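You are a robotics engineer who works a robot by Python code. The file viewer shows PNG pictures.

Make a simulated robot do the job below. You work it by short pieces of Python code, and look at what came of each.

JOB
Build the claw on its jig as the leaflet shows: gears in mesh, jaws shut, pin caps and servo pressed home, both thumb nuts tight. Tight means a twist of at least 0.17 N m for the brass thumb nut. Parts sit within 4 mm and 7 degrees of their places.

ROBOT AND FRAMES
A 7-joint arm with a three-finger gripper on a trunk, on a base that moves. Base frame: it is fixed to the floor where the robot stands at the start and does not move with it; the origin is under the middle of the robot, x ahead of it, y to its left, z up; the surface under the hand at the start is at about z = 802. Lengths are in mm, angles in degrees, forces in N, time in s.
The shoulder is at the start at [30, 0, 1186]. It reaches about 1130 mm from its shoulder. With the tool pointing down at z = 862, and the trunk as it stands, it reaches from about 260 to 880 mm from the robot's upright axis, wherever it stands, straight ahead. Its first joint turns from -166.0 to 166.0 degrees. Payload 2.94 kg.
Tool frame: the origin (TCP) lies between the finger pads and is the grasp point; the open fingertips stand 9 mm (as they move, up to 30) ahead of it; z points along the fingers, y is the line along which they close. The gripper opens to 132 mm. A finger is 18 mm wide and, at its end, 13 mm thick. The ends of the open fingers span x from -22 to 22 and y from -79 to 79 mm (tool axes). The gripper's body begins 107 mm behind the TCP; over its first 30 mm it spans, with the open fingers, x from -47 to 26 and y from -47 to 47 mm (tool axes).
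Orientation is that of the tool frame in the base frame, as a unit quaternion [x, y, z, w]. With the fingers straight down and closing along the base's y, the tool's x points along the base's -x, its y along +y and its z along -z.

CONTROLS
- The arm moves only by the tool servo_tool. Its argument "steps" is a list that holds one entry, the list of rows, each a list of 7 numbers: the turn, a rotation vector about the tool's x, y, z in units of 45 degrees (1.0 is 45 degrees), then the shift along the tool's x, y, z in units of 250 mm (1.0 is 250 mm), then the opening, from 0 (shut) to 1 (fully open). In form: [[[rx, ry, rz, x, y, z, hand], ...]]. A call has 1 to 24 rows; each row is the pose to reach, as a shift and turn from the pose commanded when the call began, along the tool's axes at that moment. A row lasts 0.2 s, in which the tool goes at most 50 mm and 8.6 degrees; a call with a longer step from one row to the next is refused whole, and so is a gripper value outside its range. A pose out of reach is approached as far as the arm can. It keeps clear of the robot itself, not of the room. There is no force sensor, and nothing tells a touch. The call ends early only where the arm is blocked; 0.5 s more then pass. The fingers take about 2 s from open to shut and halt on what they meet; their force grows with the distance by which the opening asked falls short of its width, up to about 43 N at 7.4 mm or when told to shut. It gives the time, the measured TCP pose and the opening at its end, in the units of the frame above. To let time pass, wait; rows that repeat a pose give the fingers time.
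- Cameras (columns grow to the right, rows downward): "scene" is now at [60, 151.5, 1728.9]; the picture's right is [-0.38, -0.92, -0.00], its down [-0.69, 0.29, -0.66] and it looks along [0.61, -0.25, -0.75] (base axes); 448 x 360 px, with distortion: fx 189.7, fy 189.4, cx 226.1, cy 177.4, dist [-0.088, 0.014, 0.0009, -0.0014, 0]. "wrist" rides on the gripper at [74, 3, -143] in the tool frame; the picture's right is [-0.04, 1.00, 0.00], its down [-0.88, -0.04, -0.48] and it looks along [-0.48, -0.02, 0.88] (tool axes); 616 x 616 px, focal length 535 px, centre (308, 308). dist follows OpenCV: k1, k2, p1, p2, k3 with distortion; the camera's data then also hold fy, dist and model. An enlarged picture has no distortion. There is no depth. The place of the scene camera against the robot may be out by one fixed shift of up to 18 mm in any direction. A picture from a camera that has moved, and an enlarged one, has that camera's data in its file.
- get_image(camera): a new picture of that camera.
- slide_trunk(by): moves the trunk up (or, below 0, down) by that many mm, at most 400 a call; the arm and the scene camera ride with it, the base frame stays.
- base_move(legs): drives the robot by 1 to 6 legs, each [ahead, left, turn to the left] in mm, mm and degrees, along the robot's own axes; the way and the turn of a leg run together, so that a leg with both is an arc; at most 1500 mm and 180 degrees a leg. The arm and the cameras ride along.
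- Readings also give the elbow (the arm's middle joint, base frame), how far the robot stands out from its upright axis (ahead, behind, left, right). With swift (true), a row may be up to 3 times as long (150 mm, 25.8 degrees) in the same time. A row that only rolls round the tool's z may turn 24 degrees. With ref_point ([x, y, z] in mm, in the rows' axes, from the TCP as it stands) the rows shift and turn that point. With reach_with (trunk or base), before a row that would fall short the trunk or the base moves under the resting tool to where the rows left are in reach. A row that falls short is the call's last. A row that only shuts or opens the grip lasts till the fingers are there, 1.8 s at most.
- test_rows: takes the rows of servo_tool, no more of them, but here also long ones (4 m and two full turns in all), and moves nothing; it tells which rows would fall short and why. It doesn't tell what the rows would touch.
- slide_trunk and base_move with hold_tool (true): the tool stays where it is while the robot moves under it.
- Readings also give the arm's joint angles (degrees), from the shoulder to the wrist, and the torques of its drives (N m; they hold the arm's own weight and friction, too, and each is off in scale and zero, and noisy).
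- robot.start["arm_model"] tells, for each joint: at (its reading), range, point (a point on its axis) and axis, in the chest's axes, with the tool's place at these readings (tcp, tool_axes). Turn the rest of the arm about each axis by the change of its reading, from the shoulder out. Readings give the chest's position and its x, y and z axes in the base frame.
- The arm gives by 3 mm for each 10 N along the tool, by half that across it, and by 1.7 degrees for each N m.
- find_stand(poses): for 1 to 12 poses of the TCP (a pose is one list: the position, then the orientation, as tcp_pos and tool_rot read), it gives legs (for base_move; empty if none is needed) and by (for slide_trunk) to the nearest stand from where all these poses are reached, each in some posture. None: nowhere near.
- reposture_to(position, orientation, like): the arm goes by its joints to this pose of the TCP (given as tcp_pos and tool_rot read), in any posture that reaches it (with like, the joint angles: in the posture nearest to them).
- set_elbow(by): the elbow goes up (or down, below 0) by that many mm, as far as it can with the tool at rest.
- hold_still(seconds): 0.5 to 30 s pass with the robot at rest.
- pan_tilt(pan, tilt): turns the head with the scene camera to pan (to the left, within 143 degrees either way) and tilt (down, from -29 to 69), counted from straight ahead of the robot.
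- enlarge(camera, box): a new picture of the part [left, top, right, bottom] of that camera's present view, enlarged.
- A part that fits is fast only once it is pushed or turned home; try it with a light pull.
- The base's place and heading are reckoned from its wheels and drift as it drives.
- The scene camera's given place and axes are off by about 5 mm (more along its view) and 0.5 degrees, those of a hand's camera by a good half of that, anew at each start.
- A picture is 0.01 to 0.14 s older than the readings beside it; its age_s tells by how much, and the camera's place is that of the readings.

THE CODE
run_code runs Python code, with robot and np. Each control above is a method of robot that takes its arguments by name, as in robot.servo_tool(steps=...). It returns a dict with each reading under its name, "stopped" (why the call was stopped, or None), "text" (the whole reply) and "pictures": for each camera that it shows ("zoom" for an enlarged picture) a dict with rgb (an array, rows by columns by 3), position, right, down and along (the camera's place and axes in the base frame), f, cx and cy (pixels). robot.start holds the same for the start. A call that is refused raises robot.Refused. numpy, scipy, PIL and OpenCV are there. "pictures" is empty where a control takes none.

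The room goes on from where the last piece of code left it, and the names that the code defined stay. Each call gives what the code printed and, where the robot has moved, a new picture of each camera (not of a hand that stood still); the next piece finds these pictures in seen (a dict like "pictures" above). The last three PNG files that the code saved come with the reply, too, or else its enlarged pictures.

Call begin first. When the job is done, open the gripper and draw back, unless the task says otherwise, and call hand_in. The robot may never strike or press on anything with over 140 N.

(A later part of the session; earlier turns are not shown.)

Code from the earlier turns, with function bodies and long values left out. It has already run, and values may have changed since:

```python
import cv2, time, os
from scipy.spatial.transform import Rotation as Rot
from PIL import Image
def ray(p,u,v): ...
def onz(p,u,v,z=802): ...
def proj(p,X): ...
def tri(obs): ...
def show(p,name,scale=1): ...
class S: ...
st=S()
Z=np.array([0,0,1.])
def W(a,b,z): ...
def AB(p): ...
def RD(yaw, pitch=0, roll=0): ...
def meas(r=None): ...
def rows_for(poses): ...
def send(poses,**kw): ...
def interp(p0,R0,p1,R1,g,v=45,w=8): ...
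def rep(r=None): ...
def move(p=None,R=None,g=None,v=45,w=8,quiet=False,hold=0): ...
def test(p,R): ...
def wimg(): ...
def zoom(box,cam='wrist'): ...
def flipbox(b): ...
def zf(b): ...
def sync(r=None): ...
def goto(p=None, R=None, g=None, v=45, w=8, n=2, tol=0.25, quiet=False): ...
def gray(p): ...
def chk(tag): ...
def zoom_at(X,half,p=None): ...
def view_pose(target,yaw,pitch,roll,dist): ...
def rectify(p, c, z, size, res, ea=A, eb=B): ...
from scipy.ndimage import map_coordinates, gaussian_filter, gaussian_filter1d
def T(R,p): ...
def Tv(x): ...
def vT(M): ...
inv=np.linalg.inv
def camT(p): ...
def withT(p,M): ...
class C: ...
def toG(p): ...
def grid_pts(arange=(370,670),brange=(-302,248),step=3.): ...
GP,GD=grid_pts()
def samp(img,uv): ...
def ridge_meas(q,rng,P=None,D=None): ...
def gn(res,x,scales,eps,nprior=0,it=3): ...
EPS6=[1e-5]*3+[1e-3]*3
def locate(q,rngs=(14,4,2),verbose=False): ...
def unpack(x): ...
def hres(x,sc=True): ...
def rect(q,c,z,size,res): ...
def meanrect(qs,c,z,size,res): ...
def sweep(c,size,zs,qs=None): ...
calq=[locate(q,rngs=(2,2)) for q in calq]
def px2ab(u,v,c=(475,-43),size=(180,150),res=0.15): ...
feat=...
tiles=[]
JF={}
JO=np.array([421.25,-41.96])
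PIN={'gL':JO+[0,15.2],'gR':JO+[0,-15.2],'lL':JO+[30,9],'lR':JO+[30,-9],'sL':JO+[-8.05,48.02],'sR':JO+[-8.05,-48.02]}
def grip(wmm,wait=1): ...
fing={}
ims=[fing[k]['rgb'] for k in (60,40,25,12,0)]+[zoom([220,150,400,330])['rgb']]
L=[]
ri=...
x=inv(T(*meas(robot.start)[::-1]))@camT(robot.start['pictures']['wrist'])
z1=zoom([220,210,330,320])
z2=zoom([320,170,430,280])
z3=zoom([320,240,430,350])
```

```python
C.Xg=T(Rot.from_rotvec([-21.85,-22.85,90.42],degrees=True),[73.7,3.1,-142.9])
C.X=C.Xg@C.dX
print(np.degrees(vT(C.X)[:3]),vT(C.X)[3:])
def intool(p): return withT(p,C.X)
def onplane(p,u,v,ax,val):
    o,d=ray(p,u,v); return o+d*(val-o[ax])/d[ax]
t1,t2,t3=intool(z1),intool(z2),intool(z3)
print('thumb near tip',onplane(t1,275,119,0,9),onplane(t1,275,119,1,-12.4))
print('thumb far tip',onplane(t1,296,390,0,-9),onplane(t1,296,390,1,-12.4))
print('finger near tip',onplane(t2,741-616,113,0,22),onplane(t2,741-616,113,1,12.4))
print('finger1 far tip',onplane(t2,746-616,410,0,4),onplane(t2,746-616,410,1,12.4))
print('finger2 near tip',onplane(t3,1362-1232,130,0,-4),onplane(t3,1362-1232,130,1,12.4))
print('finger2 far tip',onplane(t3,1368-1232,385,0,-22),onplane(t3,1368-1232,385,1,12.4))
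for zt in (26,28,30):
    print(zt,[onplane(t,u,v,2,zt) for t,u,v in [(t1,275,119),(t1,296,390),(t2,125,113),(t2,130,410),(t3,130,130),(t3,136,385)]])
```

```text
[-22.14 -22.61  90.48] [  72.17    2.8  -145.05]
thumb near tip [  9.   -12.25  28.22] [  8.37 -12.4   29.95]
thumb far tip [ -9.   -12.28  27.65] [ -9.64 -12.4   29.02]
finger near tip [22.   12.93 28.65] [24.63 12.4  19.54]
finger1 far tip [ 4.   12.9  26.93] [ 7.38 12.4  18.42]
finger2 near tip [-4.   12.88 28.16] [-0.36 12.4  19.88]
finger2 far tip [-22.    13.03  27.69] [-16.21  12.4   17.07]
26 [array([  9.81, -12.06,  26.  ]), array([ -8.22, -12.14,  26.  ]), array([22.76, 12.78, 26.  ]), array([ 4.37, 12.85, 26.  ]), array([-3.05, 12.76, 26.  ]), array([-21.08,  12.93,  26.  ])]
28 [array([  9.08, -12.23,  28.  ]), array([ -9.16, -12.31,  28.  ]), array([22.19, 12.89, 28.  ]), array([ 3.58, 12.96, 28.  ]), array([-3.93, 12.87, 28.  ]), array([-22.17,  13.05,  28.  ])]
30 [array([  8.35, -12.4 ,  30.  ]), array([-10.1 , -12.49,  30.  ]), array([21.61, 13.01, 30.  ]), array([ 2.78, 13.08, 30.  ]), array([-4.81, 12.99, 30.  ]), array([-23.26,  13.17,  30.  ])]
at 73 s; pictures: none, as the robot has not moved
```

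```python
def cmdG(): return C.GB@T(st.R,st.p)
def TG(a,b,z,yaw=0,pitch=0,roll=0): return T(RD(yaw,pitch,roll),[a,b,z])
def gmove(M,g=None,v=45,w=8,quiet=True,hold=0):
    Mb=inv(C.GB)@M
    return move(Mb[:3,3],Rot.from_matrix(Mb[:3,:3]),g,v,w,quiet,hold)
def gshift(d,**kw):
    M=cmdG();M[:3,3]+=np.array(d,float);return gmove(M,**kw)
def desc(M):
    R=Rot.from_matrix(M[:3,:3]); x=-M[:3,0]; yaw=np.degrees(np.arctan2(x[1],x[0]))
    return np.r_[M[:3,3],yaw,np.degrees(M[:2,2])]   # a,b,z,yaw, lean of the fingers toward +a,+b
def vis(verbose=False):
    q=locate(toG(wimg()),rngs=(10,3,2),verbose=verbose); st.q=q
    st.M=camT(q)@inv(C.X); return st.M
def tq(n=1):
    return np.array(st.last['joint torques'])
gmove(TG(440,-175,900,0));print(desc(vis(True)))
gmove(TG(440,-175,838,0));print(desc(vis(True)))
for i in range(12):
    gshift([0,0,-1],hold=1);M=vis();print(desc(cmdG())[2].round(1),desc(M),st.q['n'],tq())
    if M[2,3]-cmdG()[2,3]>1.5: break
gshift([0,0,20])
```

```text
loc n 314 rms 0.05 d [ 0.09  0.04  0.08 -1.6   1.22  1.46]
[ 441.61 -175.38  898.04   -0.32   -0.19    0.27]
loc n 243 rms 0.11 d [ 0.   -0.02 -0.02 -0.62  1.    0.38]
[ 441.84 -173.33  836.18   -0.34   -0.06   -0.06]
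837.0 [ 441.94 -173.25  835.7    -0.34   -0.03   -0.09] 241 [  0.84 -29.36 -19.26  -8.03   0.01  -0.43  -0.1 ]
836.0 [ 441.08 -173.26  835.02   -0.33   -0.03   -0.1 ] 245 [  1.25 -28.87 -18.92  -8.05   0.01  -0.35  -0.05]
835.0 [ 440.61 -173.61  833.98   -0.34   -0.03   -0.09] 245 [  0.97 -29.   -19.24  -8.5   -0.05  -0.27   0.  ]
834.0 [ 439.81 -174.61  833.32   -0.33   -0.05   -0.09] 241 [  2.01 -29.33 -19.04  -8.71   0.07  -0.35  -0.11]
833.0 [ 440.1  -174.72  831.46   -0.33   -0.05   -0.08] 240 [  0.42 -29.57 -18.89  -7.93   0.13  -0.43  -0.05]
832.0 [ 440.45 -174.46  831.08   -0.34   -0.04   -0.09] 243 [  0.95 -28.99 -19.15  -8.22   0.07  -0.43  -0.17]
831.0 [ 440.54 -174.57  830.88   -0.33   -0.03   -0.08] 241 [  1.49 -28.4  -18.74  -8.6    0.18  -0.34  -0.13]
830.0 [ 440.53 -174.61  830.84   -0.32   -0.01   -0.05] 241 [  1.14 -26.74 -18.42  -8.8    0.12  -0.63  -0.14]
829.0 [ 440.54 -174.63  830.83   -0.32   -0.02   -0.03] 241 [  1.29 -25.62 -18.04  -8.65   0.13  -0.9   -0.12]
at 82 s; pictures: scene, wrist
```

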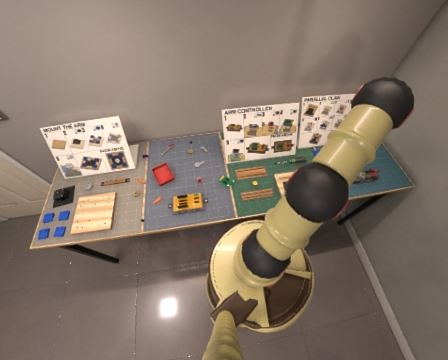

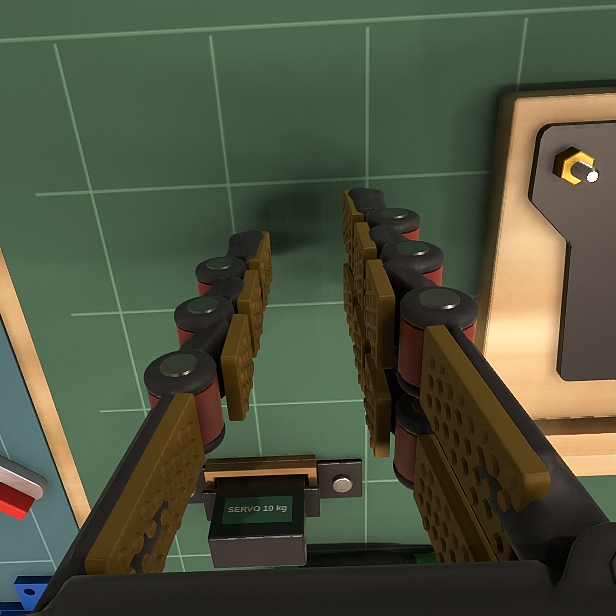

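```python
gmove(TG(440,-175,900,0))
tipz={}
for wmm in (0,8,12,16,20,25,32,40,50,70):
    ww=grip(wmm,2)
    u0=int(307+wmm*1.5)-20
    z=zoom([u0,165,u0+80,245]);im=z['rgb'].astype(float)
    m=(im[...,1]<1.12*im[...,0])
    m=cv2.morphologyEx(m.astype(np.uint8),cv2.MORPH_OPEN,np.ones((5,5)))
    rows=np.where(m.sum(1)>25)[0];v=rows[0];u=np.where(m[v])[0].mean()
    tipz[wmm]=onplane(intool(z),u,v,0,22);print(wmm,ww,tipz[wmm])
```

```text
0 0.3 [22.    5.43 26.05]
8 8.0 [22.   10.39 27.51]
12 11.8 [22.   13.01 27.86]
16 16.1 [22.   14.73 28.34]
20 20.0 [22.   17.14 29.03]
25 24.9 [22.   19.41 29.13]
32 32.0 [22.   23.54 29.56]
40 40.0 [22.   28.22 29.74]
50 50.1 [22.   32.49 30.93]
70 70.0 [22.   59.02 54.6 ]
at 94 s; pictures: scene, wrist, 217_zoom.png, 219_zoom.png, 221_zoom.png
```

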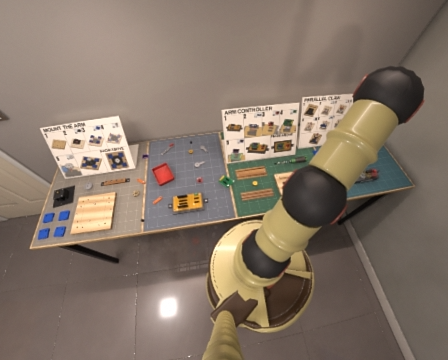

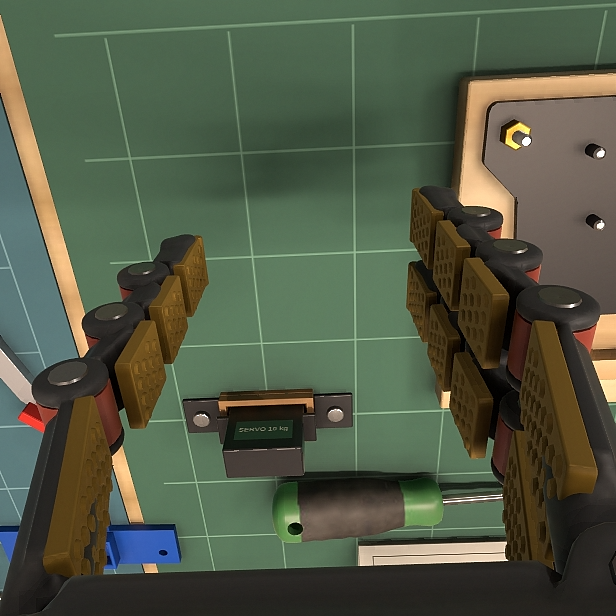

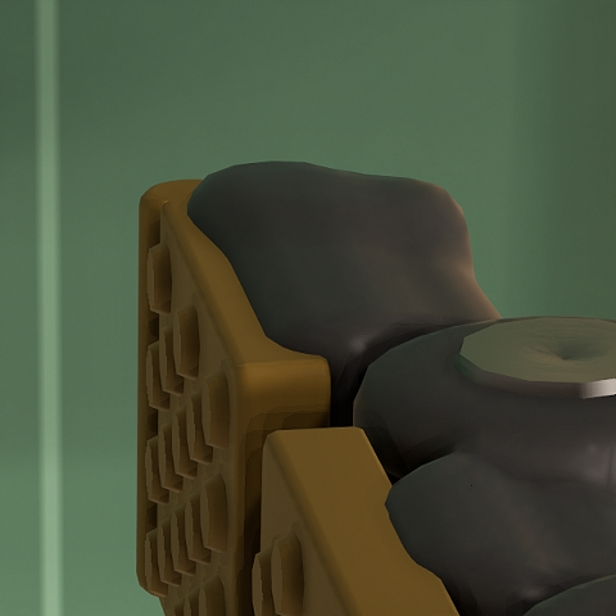

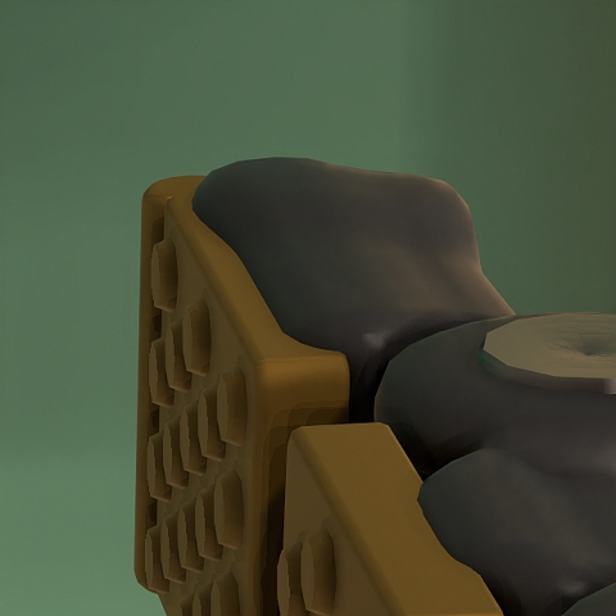

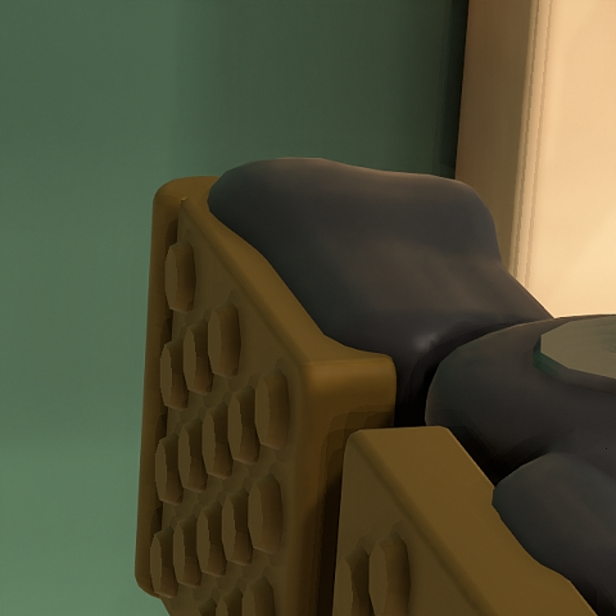

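```python
grip(132,0)
gmove(TG(440,-100,1020,0))
gmove(TG(520,300,1020,20))
sv=[]
for a,b,yaw in [(700,420,0),(520,640,30)]:
    gmove(TG(a,b,1000,yaw));rep();robot.hold_still(seconds=0.5)
    sv.append(toG(wimg()))
Image.fromarray(rect(sv[0],(760,450),802,(450,450),0.45)).save('a.png')
Image.fromarray(rect(sv[1],(560,680),802,(450,450),0.45)).save('b.png')
```

```text
t 102.4 p [ 825.3   12.4 1000. ] err [ 6.6   1.39 -1.05] rerr [-0.07  0.09 -0.27] w 131.6 q [15.2, 23.3, 19.3, 89.0, 0.0, 48.0, 15.5]
t 104.7 p [778.1 294.6 997.7] err [ 3.65  2.8  -3.08] rerr [-0.41  0.18 -0.24] w 131.6 q [-12.8, 16.4, 22.6, 96.7, -0.5, 44.2, 13.8]
at 105 s; pictures: scene, wrist, a.png, b.png
```

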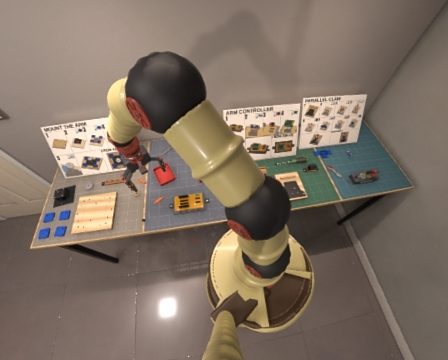

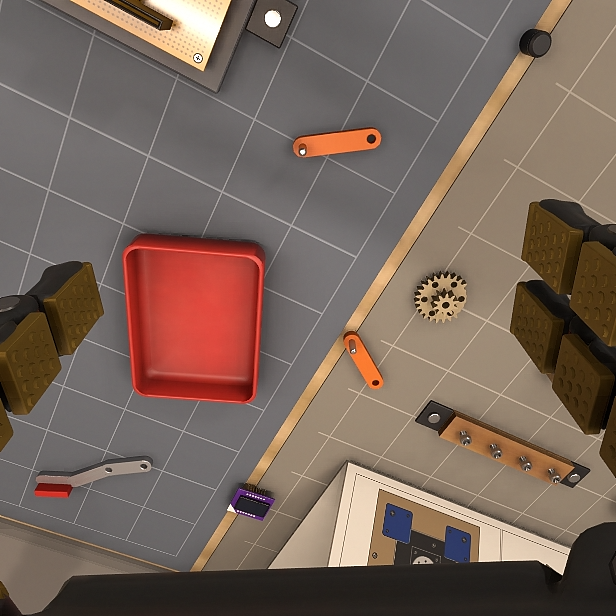

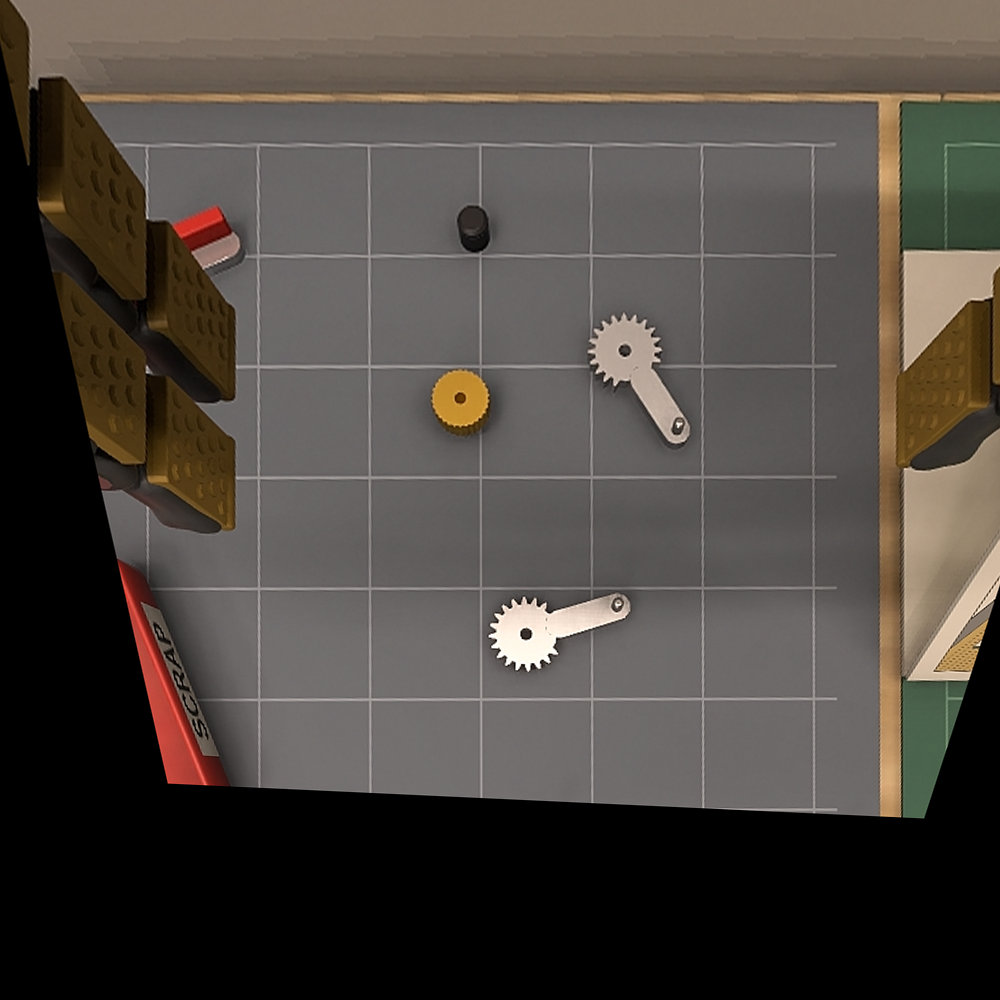

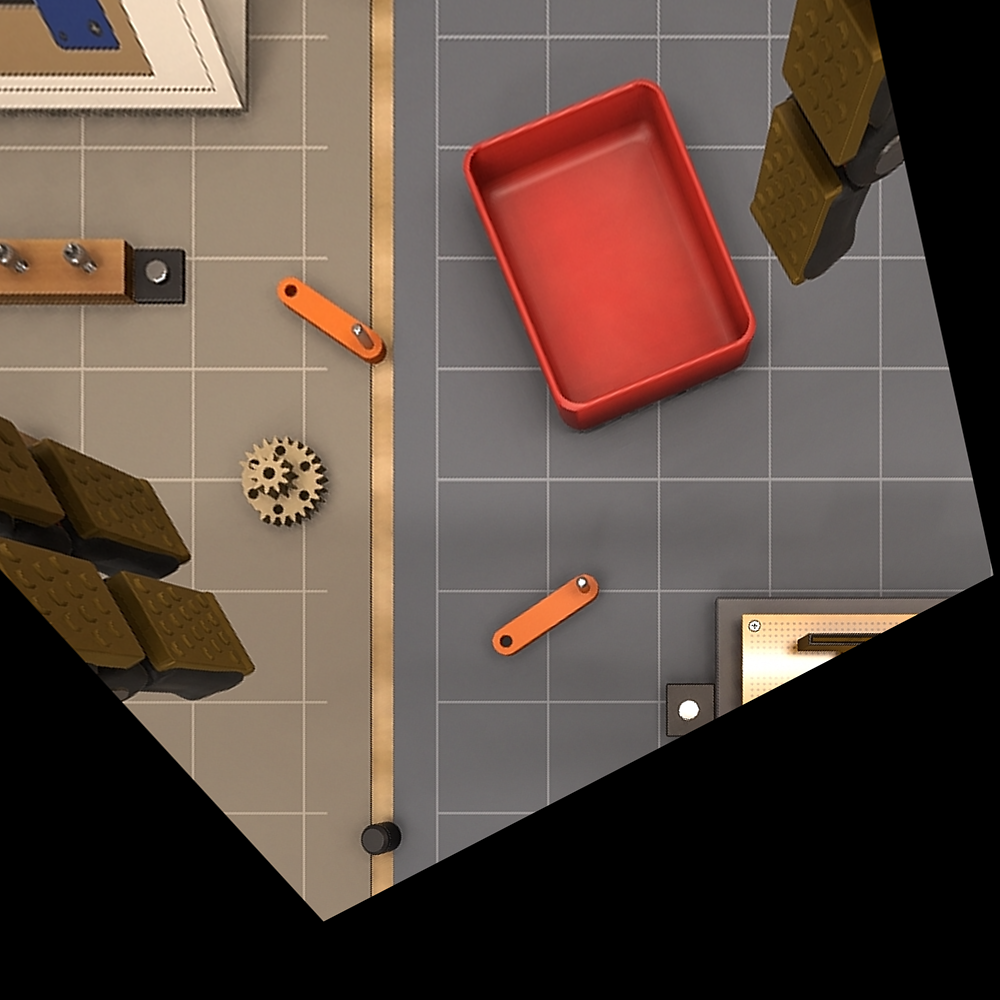

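```python
def grid_pts2(bl,brange,step=3.):
    P=[];D=[]
    al=475+(np.arange(370,921,50)-475)*1.001
    for a in al:
        for b in np.arange(brange[0],brange[1],step):
            if np.abs(bl-b).min()>4: P.append([a,b,802]);D.append([0,1,0])
    for b in bl:
        for a in np.arange(373,918,step):
            if np.abs(al-a).min()>4: P.append([a,b,802]);D.append([1,0,0])
    return np.array(P,float),np.array(D,float)
MATS={'green':grid_pts2(np.arange(-202,249,50.),(-250,248)),'blue':grid_pts2(np.arange(308,709,50.),(300,708)),'grey':grid_pts2(np.arange(768,1000,50.),(760,1000))}
def usemats(*names):
    global GP,GD
    GP=np.vstack([MATS[n][0] for n in names]);GD=np.vstack([MATS[n][1] for n in names])
def ridge_meas(q,rng,P=None,D=None):
    P=GP if P is None else P; D=GD if D is None else D
    img=q['rgb'].astype(np.float32); sc=q['f']/535.3
    dep=(P-q['position'])@q['along']
    P,D=P[dep>50],D[dep>50]
    uv=proj(q,P);t=proj(q,P+D)-uv;t/=np.linalg.norm(t,axis=1)[:,None];n=np.c_[-t[:,1],t[:,0]]
    m=(uv>6).all(1)&(uv<610).all(1)
    P,uv,t,n=P[m],uv[m],t[m],n[m]
    if len(P)==0: return P,uv,n
    ds=0.25*sc; k=int((rng+6*sc)/ds); s=np.arange(-k,k+1)*ds
    prof=np.mean([samp(img,uv[:,None,:]+s[None,:,None]*n[:,None,:]+o*sc*t[:,None,:]) for o in (-2,-1,0,1,2)],0)
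    L=np.log(prof.sum(2)+10)
    resp=-gaussian_filter1d(L,5,axis=1,order=2)
    resp[:,np.abs(s)>rng]=-1
    i=resp.argmax(1);ii=np.arange(len(P))
    a,b,c=resp[ii,i-1],resp[ii,i],resp[ii,i+1]
    ok=(a>-1)&(c>-1)
    off=s[i]+ds*np.clip(0.5*(a-c)/(a-2*b+c-1e-12),-1,1)
    l=prof[ii,i-16];r_=prof[ii,i+16]
    isg=(P[:,1]<270)
    mat=lambda x:np.where(isg,(x[:,1]>1.15*x[:,0])&(x[:,1]>0.85*x[:,2]),(x[:,2]>0.62*x[:,0])&(x.sum(1)>130))
    Ll,Lr,Lc=L[ii,i-16],L[ii,i+16],L[ii,i]
    ok&=mat(l)&mat(r_)&(Lc-np.maximum(Ll,Lr)>0.04)&(np.abs(Ll-Lr)<0.1)
    return P[ok],(uv+off[:,None]*n)[ok],n[ok]
usemats('blue')
for q in sv: locate(q,verbose=True)
def look(target,yaw,pitch=0,roll=0,dist=270):
    R=RD(yaw,pitch,roll)
    al=R.apply(C.X[:3,2]);cam=np.array(target,float)-al*dist
    M=T(R,cam-R.apply(C.X[:3,3])); gmove(M); robot.hold_still(seconds=0.5); return vis(True)
def zq(X,half):
    # enlarged picture about G point X, with the located pose
    u,v=proj(st.q,np.array(X,float));u=np.clip(u,half,616-half);v=np.clip(v,half,616-half)
    z=zoom([round(u-half),round(v-half),round(u-half)+2*half,round(v-half)+2*half])
    return withT(z,camT(st.q))
gv=[]
for yaw,pitch in [(-10,0),(-72,-20),(-130,0),(-72,5)]:
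    look([706,418,805],yaw,pitch,0,260);gv.append(zq([704,425,805],85))
Image.fromarray(np.vstack([np.hstack([g['rgb'] for g in gv[:2]]),np.hstack([g['rgb'] for g in gv[2:]])])).save('a.png')
```

```text
loc n 905 rms 0.08 d [-0.11 -0.13  0.06  0.06 -0.47 -0.71]
loc n 805 rms 0.08 d [-0.18 -0.1   0.01 -0.17 -0.41 -0.37]
loc n 801 rms 0.12 d [-0.07  0.02 -0.03  0.14 -1.01 -0.85]
loc n 727 rms 0.11 d [ 0.    0.02 -0.07 -0.57  0.73 -1.38]
loc n 735 rms 0.10 d [ 0.19 -0.    0.06 -0.71  0.54 -1.3 ]
loc n 693 rms 0.08 d [ 0.03  0.09  0.12  0.12  0.7  -0.35]
at 117 s; pictures: scene, wrist, a.png
```

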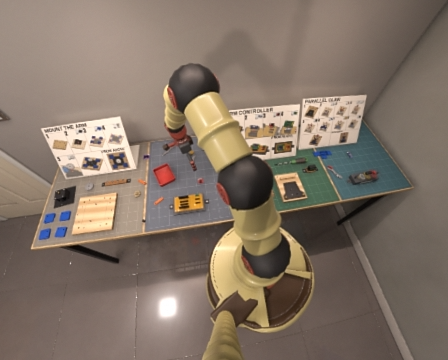

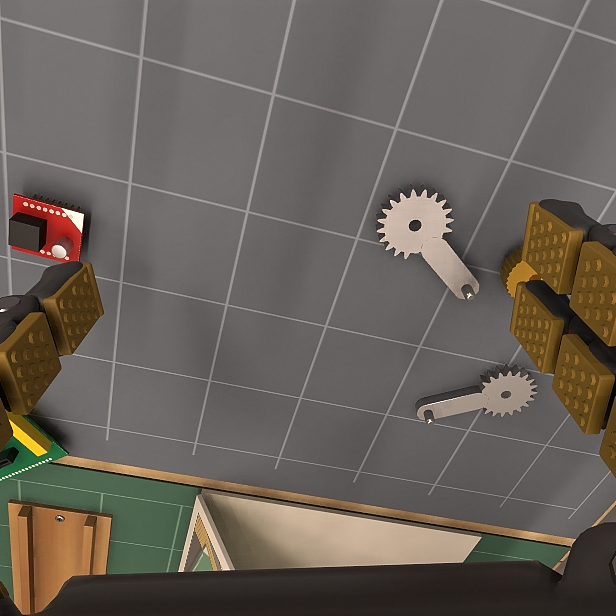

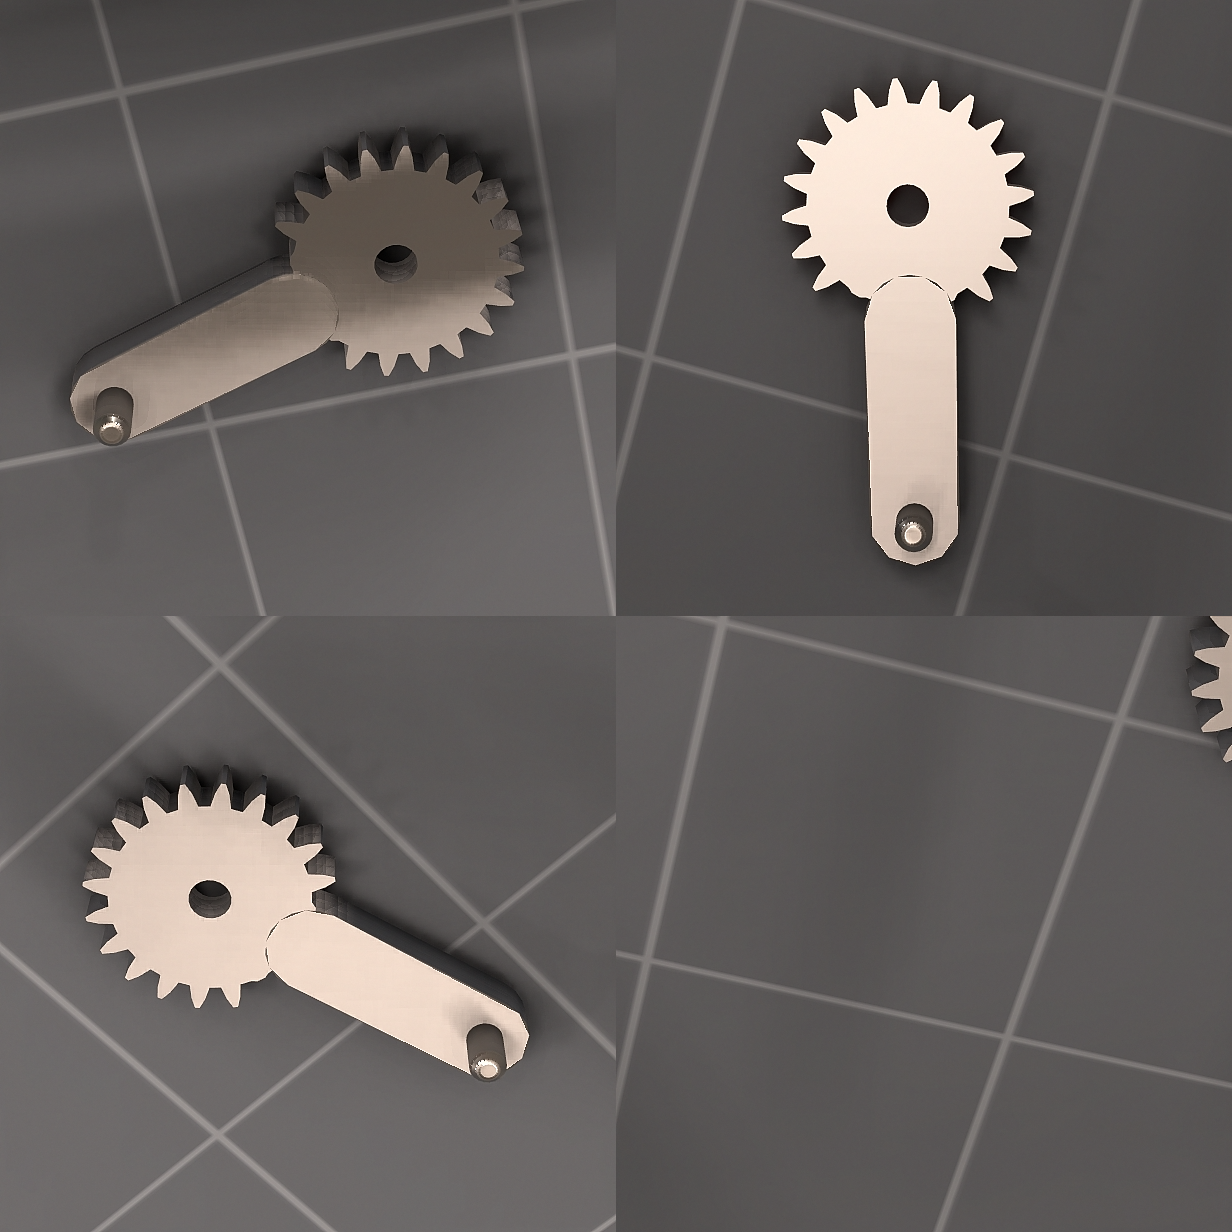

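```python
print(st.last['text']);print(st.last['stopped']);rep();print(desc(st.M),desc(cmdG()))
```

```text
time: 116.8
tcp_pos: [839.7, 59.7, 882.0]
tool_rot: [0.781, 0.623, -0.036, 0.029]
gripper_width: 131.6
joint angles: [8.1, 33.8, 21.5, 87.9, -8.8, 37.3, 101.8]
joint torques: [1.38, -31.5, -21.05, -10.58, 0.02, -0.38, -0.07]
elbow: [562.8, 124.3, 1457.8]
joints allow a turn about the tool's z of: [70.0, -270.0]
trunk travel left (down, up): [-243.0, 297.0]
robot x, y, heading: [202.6, 168.5, -0.1]
stands out: [729.0, 295.0, 270.0, 272.0]
chest position: [208.5, 170.9, 1176.8]
chest axes: [[1.0, 0.0004, -0.0056], [-0.0004, 1.0, -0.0002], [0.0056, 0.0002, 1.0]]
head pan, tilt: [-39.9, 58.0]
None
t 116.8 p [839.7  59.7 882. ] err [ 3.   -3.26 -2.95] rerr [-0.25  0.1  -0.51] w 131.6 q [8.1, 33.8, 21.5, 87.9, -8.8, 37.3, 101.8]
[692.09 472.99 880.73 -72.43   1.62  -5.12] [689.15 473.95 883.92 -72.     1.54  -4.75]
at 117 s; pictures: none, as the robot has not moved
```

```python
a=rect(sv[0],(740,440),802,(300,300),0.5);b=rect(st.q,(740,440),802,(300,300),0.5)
cs=[rect(g,(740,440),802,(300,300),0.5) for g in gv]
Image.fromarray(np.vstack([np.hstack([a,b,cs[0]]),np.hstack(cs[1:])])).save('a.png')
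for g in gv: print(desc(camT(g)@inv(C.X)))
```

```text
[656.77 425.9  885.65 -10.23   0.28  -0.46]
[702.87 435.92 899.83 -71.98  -5.94  18.45]
[ 741.36  456.19  886.12 -130.2     0.09   -0.38]
[692.09 472.99 880.73 -72.43   1.62  -5.12]
at 117 s; pictures: a.png
```

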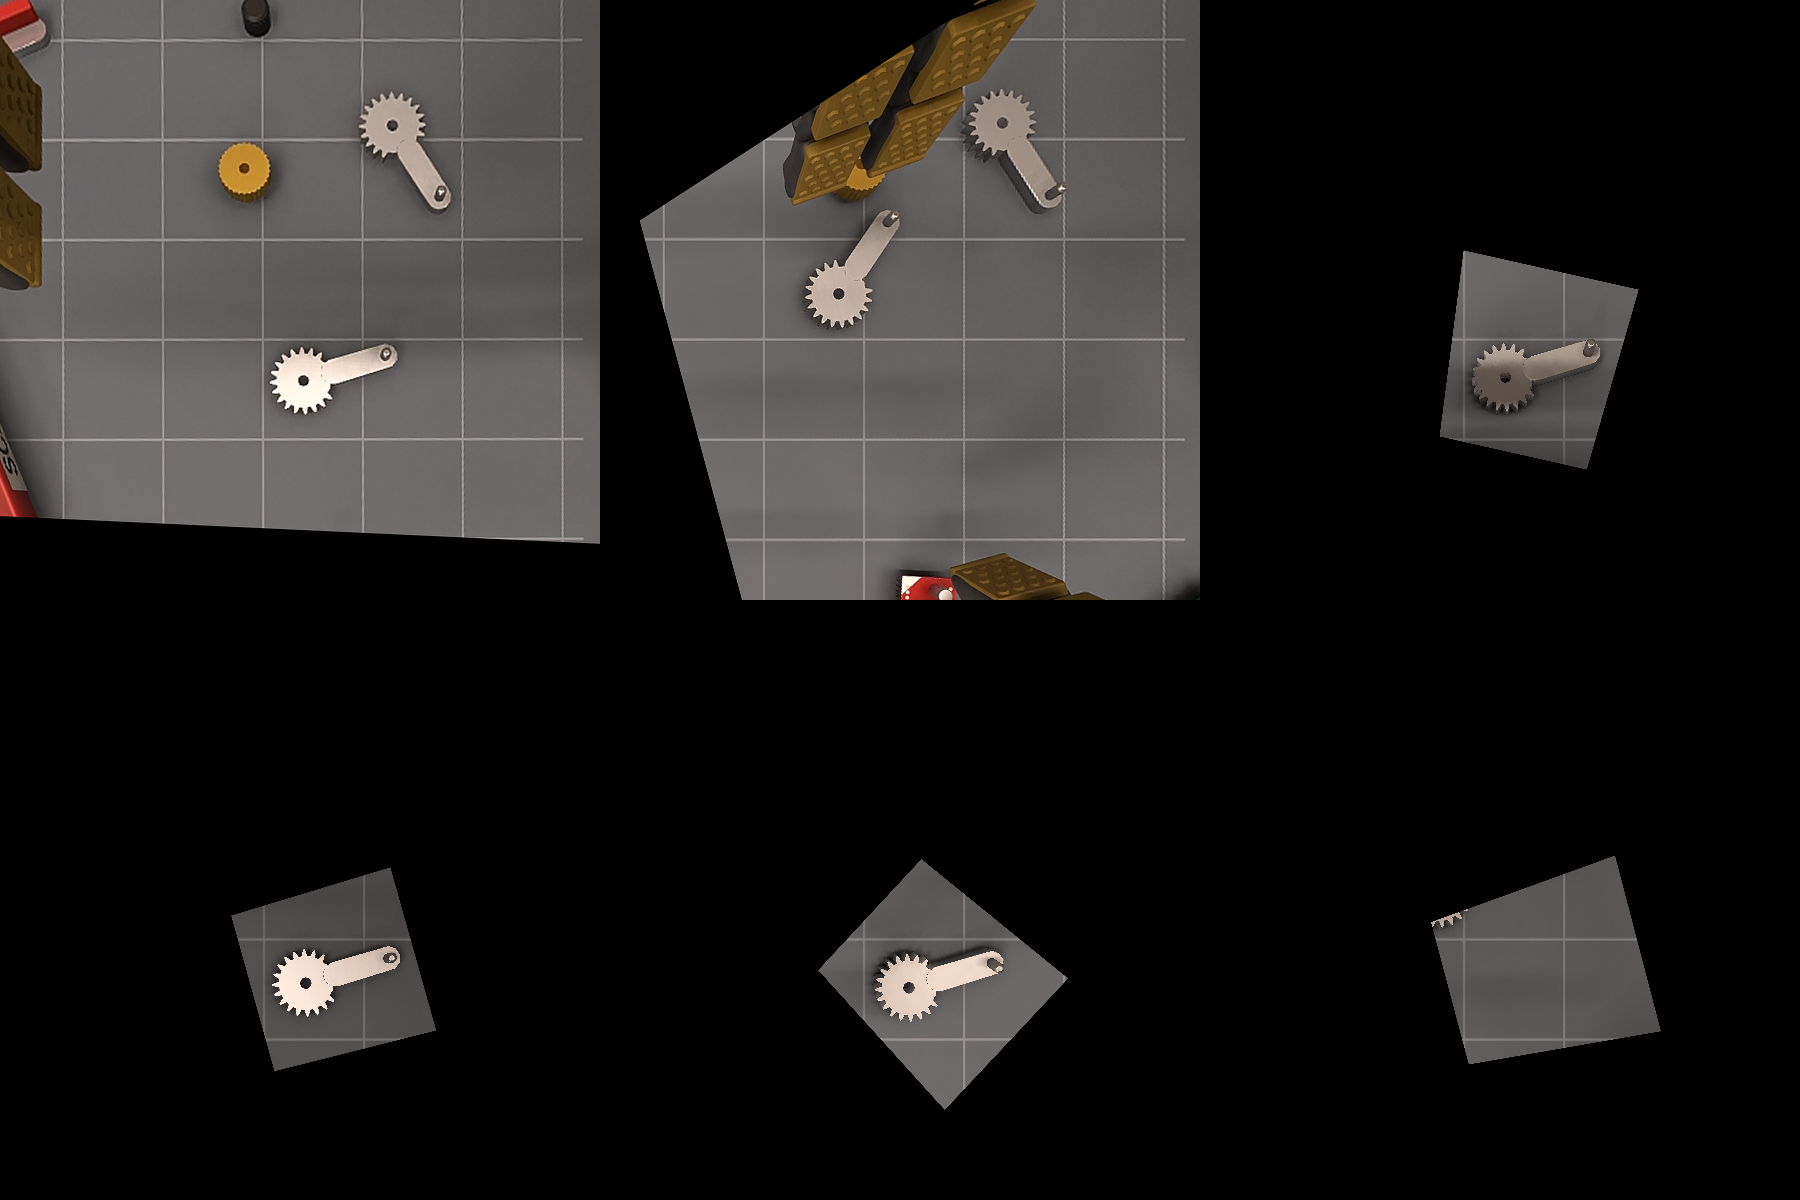

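```python
hole,e=tri([(gv[0],395.5,263.5),(gv[1],908-616,205.5),(gv[2],210,899.5-616)]);print(hole,e)
pin,e=tri([(gv[0],111,432),(gv[1],913-616,535.5),(gv[2],488,1069.5-616)]);print(pin,e)
d=(pin-hole)[:2];print(np.linalg.norm(d),np.degrees(np.arctan2(d[1],d[0])))
def rectdir(q,o,ang,z,arng,brng,res):
    # top view about point o, with direction ang pointing up; returns image; up-range arng, left-range brng
    ea=np.array([np.cos(np.radians(ang)),np.sin(np.radians(ang)),0]);eb=np.array([-ea[1],ea[0],0])
    o3=np.array([o[0],o[1],0])
    c=(o3@ea+np.mean(arng),o3@eb+np.mean(brng))
    return rectify(q,c,z,(arng[1]-arng[0],brng[1]-brng[0]),res,ea,eb)
ang=np.degrees(np.arctan2(d[1],d[0]))
im=rectdir(gv[1],hole,ang,hole[2],(-20,52),(-20,20),0.06);Image.fromarray(im).save('a.png')
# radial profile
th=np.radians(np.arange(0,360,0.25));gm=gv[1]['rgb'].astype(np.float32).mean(2)
def radial(q,c,z,rs,th,img=None):
    img=q['rgb'].astype(np.float32).mean(2) if img is None else img
    X=np.stack([c[0]+rs[None,:]*np.cos(th)[:,None],c[1]+rs[None,:]*np.sin(th)[:,None],np.full((len(th),len(rs)),z)],-1)
    return samp(img,proj(q,X.reshape(-1,3)).reshape(len(th),len(rs),2))
rs=np.arange(0,20,0.02);pr=radial(gv[1],hole,hole[2],rs,th+np.radians(ang))>140
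print('hole r',np.median(rs[pr.argmax(1)]))
ro=rs[len(rs)-1-pr[:,::-1].argmax(1)];sel=(np.degrees(th)>45)&(np.degrees(th)<315)
print('tip',ro[sel].max(),'root',ro[sel].min())
for rr in (13.6,15.0,15.2,16):
    row=pr[:,int(rr/0.02)];ed=np.degrees(th[1:][np.diff(row.astype(int))!=0]);print(rr,ed[:12],'duty',row[sel].mean())
row=pr[:,750];ed=np.degrees(th[1:][np.diff(row.astype(int))!=0]);print((ed[1:-1:2]+ed[2:-1:2])/2)
```

```text
[698.45 437.45 807.8 ] [0.04, 0.08, 0.06]
[710.49 397.1  815.42] [0.04, 0.07, 0.03]
42.10231412762622 -73.37795095600907
hole r 2.7600000000000002
tip 16.54 root 13.120000000000001
13.6 [ 22.75  23.5   26.25  35.75  46.25  53.5   64.    71.5   82.    89.5  100.   107.25] duty 0.5848007414272475
15.0 [ 22.5   37.25  44.25  55.25  62.25  73.25  80.25  91.    98.5  109.   116.25 127.  ] duty 0.3985171455050973
15.2 [ 22.5   37.5   44.25  55.5   62.    73.5   80.    91.5   98.   109.25 116.   127.25] duty 0.35959221501390176
16 [ 22.25  39.    42.75  57.    60.75  75.    78.75  92.75  96.75 110.75 114.5  128.75] duty 0.20759962928637626
[ 40.75  58.75  76.75  94.75 112.62 130.62 148.62 166.62 184.5  202.38 220.62 238.62 256.62 274.75 292.75 310.75]
at 117 s; pictures: a.png
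```

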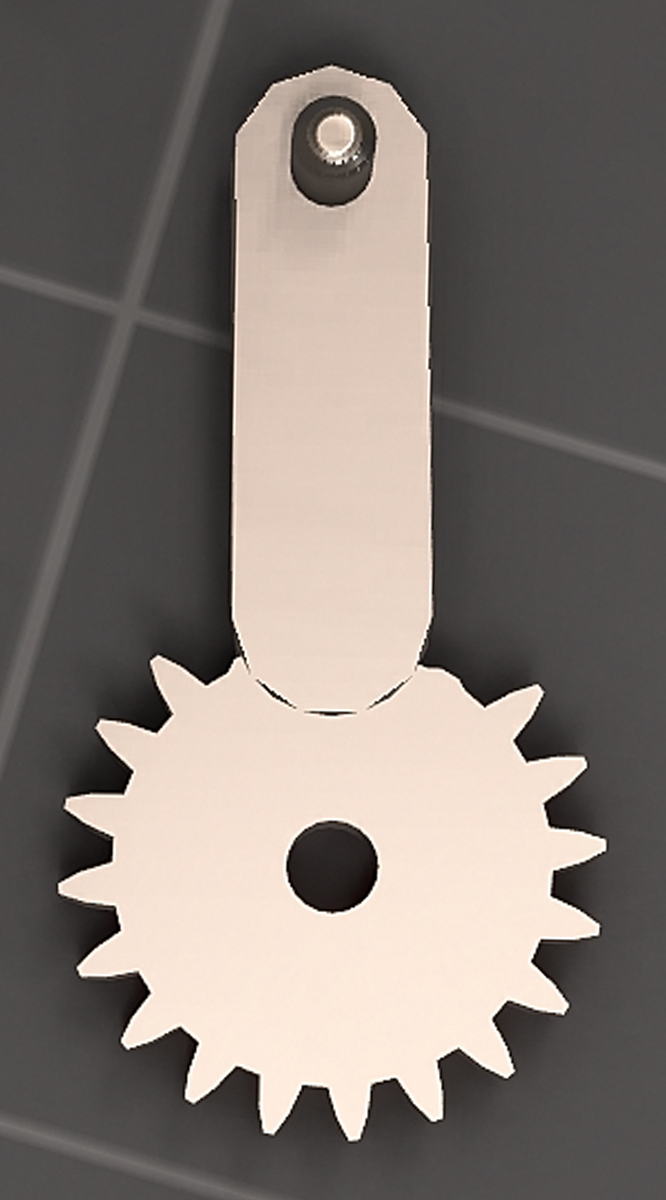

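```python
def contour_model(mask,arng,brng,res,z,step=0.5,minarea=5,keep=None):
    cs,h=cv2.findContours(mask.astype(np.uint8),cv2.RETR_CCOMP,cv2.CHAIN_APPROX_NONE)
    sm=gaussian_filter(mask.astype(float),0.25/res);gy,gx=np.gradient(sm)
    P=[];N=[]
    for c in cs:
        if cv2.contourArea(c)*res*res<minarea: continue
        c=c[:,0,:]
        for u,v in c[::max(1,int(step/res))]:
            n=np.array([gy[v,u],gx[v,u]]);n/=np.linalg.norm(n)+1e-12   # outward in (up,left)
            p=np.array([arng[1]-(v+.5)*res,brng[1]-(u+.5)*res])+n*res*0.5
            if keep is None or keep(p): P.append([*p,z]);N.append([*n,0])
    return np.array(P),np.array(N)
def circ(c,r,z,n=36):
    t=np.arange(n)*2*np.pi/n;N=np.c_[np.cos(t),np.sin(t),0*t];return np.array([c[0],c[1],z])+r*N,N
def seg(p0,p1,z,step=0.5):
    p0=np.array(p0,float);p1=np.array(p1,float);L=np.linalg.norm(p1-p0);t=(p1-p0)/L;k=np.linspace(0,1,max(2,int(L/step)))
    return np.c_[p0+k[:,None]*(p1-p0),np.full(len(k),z)],np.tile([t[1],-t[0],0],(len(k),1))
def cat(*ms): return np.vstack([m[0] for m in ms]),np.vstack([m[1] for m in ms])
mask=im.astype(float).mean(2)>140
MOD={}
MOD['gear']=cat(contour_model(mask,(-20,52),(-20,19.96),0.06,5.85,keep=lambda p:np.hypot(*p)>10 and np.hypot(p[0]-43,p[1])>4.6 and not(abs(p[1])<5.3 and 5<p[0]<20)),circ((0,0),2.75,5.85))
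def PT(a,b,z,yaw): return T(Rot.from_euler('z',yaw,degrees=True),[a,b,z])
def pdesc(M): return np.r_[M[:3,3],np.degrees(np.arctan2(M[1,0],M[0,0])),np.degrees(M[:2,2])]
def tp(M,P): return np.asarray(P,float)@M[:3,:3].T+M[:3,3]
def edge_meas(q,P,N,rng,thr=6):
    img=q['rgb'].astype(np.float32)
    uv=proj(q,P);Tn=np.cross(q.get('up',Z),N)
    t=proj(q,P+0.1*Tn)-uv;t/=np.linalg.norm(t,axis=1)[:,None];n=np.c_[-t[:,1],t[:,0]]
    pxmm=q['f']/np.mean((P-q['position'])@q['along'])
    R_=rng*pxmm;ds=0.5;k=int((R_+4)/ds);s=np.arange(-k,k+1)*ds
    prof=np.mean([samp(img,uv[:,None,:]+s[None,:,None]*n[:,None,:]+o*t[:,None,:]) for o in (-1,0,1)],0)
    g=np.linalg.norm(gaussian_filter1d(prof,2,axis=1,order=1),axis=2)/ds
    gw=g*np.exp(-0.5*(s/R_)**2)[None,:];gw[:,np.abs(s)>R_]=0
    i=np.clip(gw.argmax(1),1,len(s)-2);ii=np.arange(len(P));a,b,c=g[ii,i-1],g[ii,i],g[ii,i+1]
    ok=(b>thr)&(b>=a)&(b>=c)&(uv>3).all(1)&(uv<np.array(img.shape[1::-1])-3).all(1)
    off=s[i]+ds*np.clip(0.5*(a-c)/(a-2*b+c-1e-9),-1,1)
    return ok,uv+off[:,None]*n,n/pxmm
def fit(qs,mod,M,dof=(2,3,4),rngs=(1.2,0.6,0.3),coarse=None,verbose=True):
    qs=qs if isinstance(qs,list) else [qs];P,N=mod;dof=list(dof)
    if coarse:
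        best=(-1,M);Gs=[]
        for q in qs:
            pxmm=q['f']/((M[:3,3]-q['position'])@q['along'])
            gI=cv2.GaussianBlur(q['rgb'].astype(np.float32),(0,0),max(0.8,0.25*pxmm))
            Gs.append((cv2.Sobel(gI,cv2.CV_32F,1,0),cv2.Sobel(gI,cv2.CV_32F,0,1)))
        dd=np.arange(-coarse[0],coarse[0]+.01,0.4);off=np.array([[x,y,0] for x in dd for y in dd]);sub=slice(None,None,2)
        cen=T(np.eye(3),P.mean(0))
        for an in np.arange(-coarse[1],coarse[1]+.01,1.0):
            Mi=M@cen@PT(0,0,0,an)@inv(cen);X=tp(Mi,P[sub]);sc=0
            for q,(gx,gy) in zip(qs,Gs):
                uv0=proj(q,X);t=proj(q,X+0.1*np.cross(Z,N[sub]@Mi[:3,:3].T))-uv0;t/=np.linalg.norm(t,axis=1)[:,None]
                uv=proj(q,(X[None]+off[:,None]).reshape(-1,3)).reshape(len(off),-1,2)
                sc=sc+np.sqrt(np.linalg.norm(-samp(gx,uv)*t[None,:,1,None]+samp(gy,uv)*t[None,:,0,None],axis=2)).mean(1)
            j=sc.argmax()
            if sc[j]>best[0]: best=(sc[j],T(np.eye(3),off[j])@Mi)
        M=best[1]
    for rng in rngs:
        ms=[edge_meas(q,tp(M,P),N@M[:3,:3].T,rng) for q in qs]
        def full(x):
            v=np.zeros(6);v[dof]=x;return M@Tv(v)
        def res(x):
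            Mi=full(x);return np.concatenate([((proj(q,tp(Mi,P[ok]))-uv[ok])*n[ok]).sum(1) for q,(ok,uv,n) in zip(qs,ms)]+[x*0.02])
        x=gn(res,np.zeros(len(dof)),[rng/2,rng/5],[EPS6[i] for i in dof],len(dof));e=res(x)[:-len(dof)];M=full(x)
    if verbose: print('fit',pdesc(M),'inl %d/%d'%((np.abs(e)<0.12).sum(),len(P)*len(qs)))
    return M
def overlay(q,items,scale=1):
    im=cv2.resize(q['rgb'].astype(np.uint8),None,fx=scale,fy=scale,interpolation=cv2.INTER_CUBIC)
    for P,col in items:
        for u,v in proj(q,np.atleast_2d(P))*scale: cv2.circle(im,(int((u-.5)*16),int((v-.5)*16)),14,col,-1,cv2.LINE_AA,4)
    return im
def save(name,*ims):
    h=max(i.shape[0] for i in ims);Image.fromarray(np.hstack([np.pad(i,((0,h-i.shape[0]),(0,0),(0,0))) for i in ims]).astype(np.uint8)).save(name)
RED=(255,0,0);GRN=(0,255,0);CYN=(0,255,255)
M=fit(gv[:3],MOD['gear'],PT(698,437,802,-72),dof=range(6),coarse=(2,3))
G2=fit(st.q,MOD['gear'],PT(742,470.5,802,-34),coarse=(3,5))
G1=fit(st.q,MOD['gear'],PT(826,392,802,-146),coarse=(3,5))
print(test(*(lambda Mb:(Mb[:3,3],Rot.from_matrix(Mb[:3,:3])))(inv(C.GB)@TG(795,372,831,-146))))
save('a.png',overlay(st.q,[(tp(G2,MOD['gear'][0]),RED),(tp(G1,MOD['gear'][0]),RED)],2))
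```

```text
fit [698.47 437.45 802.08 -73.38  -0.05  -0.01] inl 1263/1434
fit [741.04 472.86 802.   -34.33   0.     0.  ] inl 370/478
fit [ 824.2   393.29  802.   -147.07    0.      0.  ] inl 273/478
every row is in reach
at 117 s; pictures: scene, wrist, a.png
```

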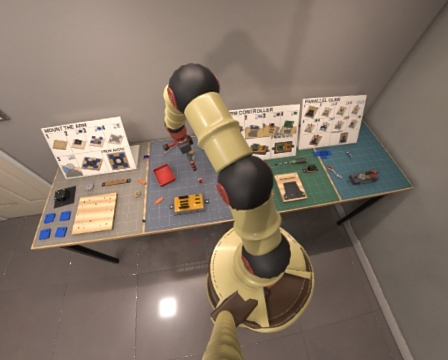

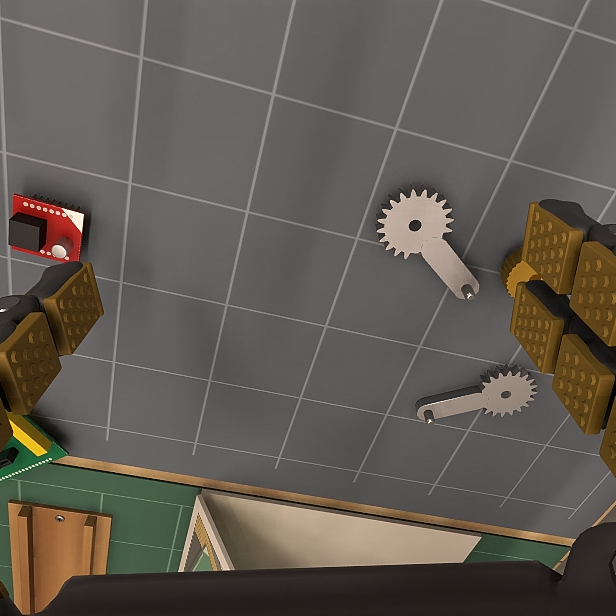

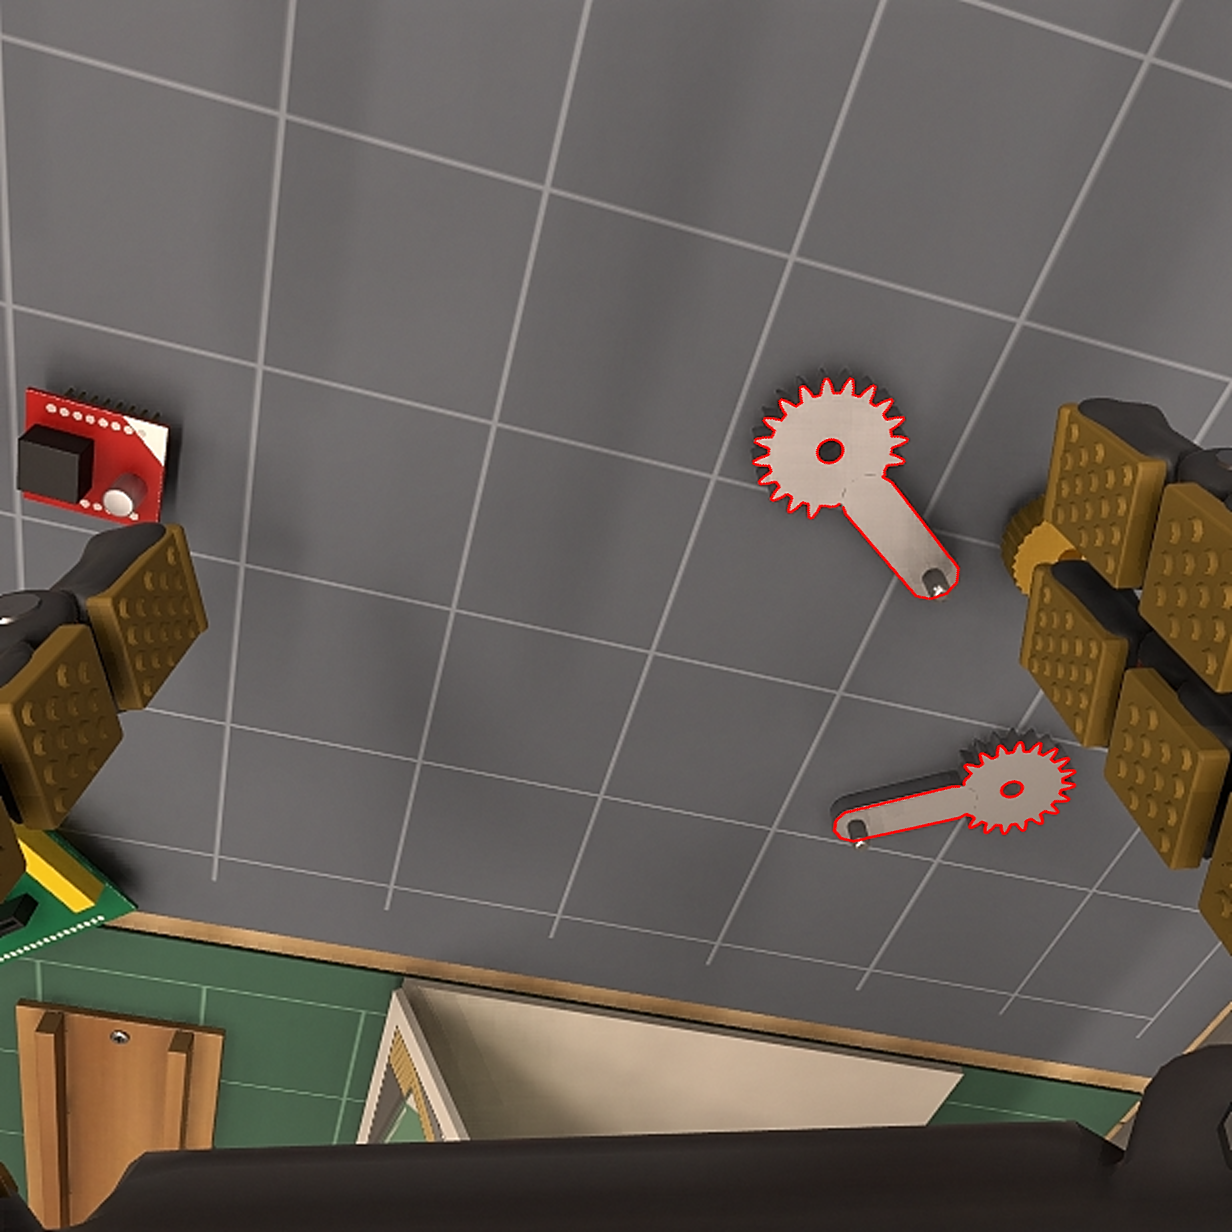

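```python
def send(poses,**kw):
    for i in range(0,len(poses),24):
        ch=poses[i:i+24]
        r=robot.servo_tool(steps=[rows_for(ch)],**kw)
        st.last=r; st.g=ch[-1][2]
        mp,mR=meas(r)
        if r['stopped'] or np.linalg.norm(mp-ch[-1][0])>20 or np.degrees((mR.inv()*ch[-1][1]).magnitude())>5 or 'short' in r['text']:
            print(r['text']); st.p,st.R=mp,mR
            raise RuntimeError('move stopped or short: %s'%r['stopped'])
        st.p,st.R=np.array(ch[-1][0],float),ch[-1][1]
    return r
def perr(Mt,M,pt=(0,0,28)):
    return tp(Mt,pt)-tp(M,pt),Rot.from_matrix(Mt[:3,:3]@M[:3,:3].T).as_rotvec(degrees=True)
def correct(d,rv,pt,gain=1.0,**kw):
    Mc=cmdG();c=tp(Mc,pt);D=T(Rot.from_rotvec(rv*gain,degrees=True),c+d*gain)@T(np.eye(3),-c)
    return gmove(D@Mc,**kw)
def vservo(Mt,pt=(0,0,28),tol=0.35,rtol=0.35,n=7,ztol=None,verbose=True,v=45):
    ztol=ztol or 2*tol
    for i in range(n+1):
        M=vis()
        if st.q['n']<60 or st.q['rms']>0.35: raise RuntimeError('bad localisation %d %.2f'%(st.q['n'],st.q['rms']))
        d,rv=perr(Mt,M,pt)
        if (np.linalg.norm(d[:2])<tol and abs(d[2])<ztol and np.linalg.norm(rv)<rtol) or i==n: break
        if np.linalg.norm(rv)<rtol*0.6: rv=rv*0
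        correct(d,rv,pt,1.0 if i==0 else 0.7,hold=1,v=v)
    if verbose: print('servo it',i,'err',d,rv,'at',desc(M),'n',st.q['n'])
    return M
def graspT(Mp,x,y,ztool,dyaw=0):
    p=tp(Mp,[x,y,0]);yaw=pdesc(Mp)[3]+dyaw
    M=TG(p[0],p[1],ztool,yaw);M[:3,3]-=0.3*M[:3,1];return M
grip(22)
gmove(graspT(G1,36,0,900));rep()
gmove(graspT(G1,36,0,860));vservo(graspT(G1,36,0,860),tol=0.6)
z=zq(tp(G1,[12,0,6]),100);G1=fit(z,MOD['gear'],G1,coarse=(2,3))
save('a.png',overlay(z,[(tp(G1,MOD['gear'][0]),RED)]))
```

```text
t 121.8 p [877.9 -79.4 900.9] err [ 1.36 -3.22 -0.27] rerr [ 0.04  0.18 -0.42] w 22.8 q [21.3, 41.0, 17.5, 75.4, -0.1, 45.9, 156.5]
servo it 2 err [-0.05 -0.46  0.81] [ 0.17 -0.08 -0.27] at [ 793.91  374.51  859.19 -146.79   -0.08   -0.17] n 413
fit [ 824.13  393.41  802.   -147.04    0.      0.  ] inl 409/478
at 125 s; pictures: scene, wrist, a.png
```

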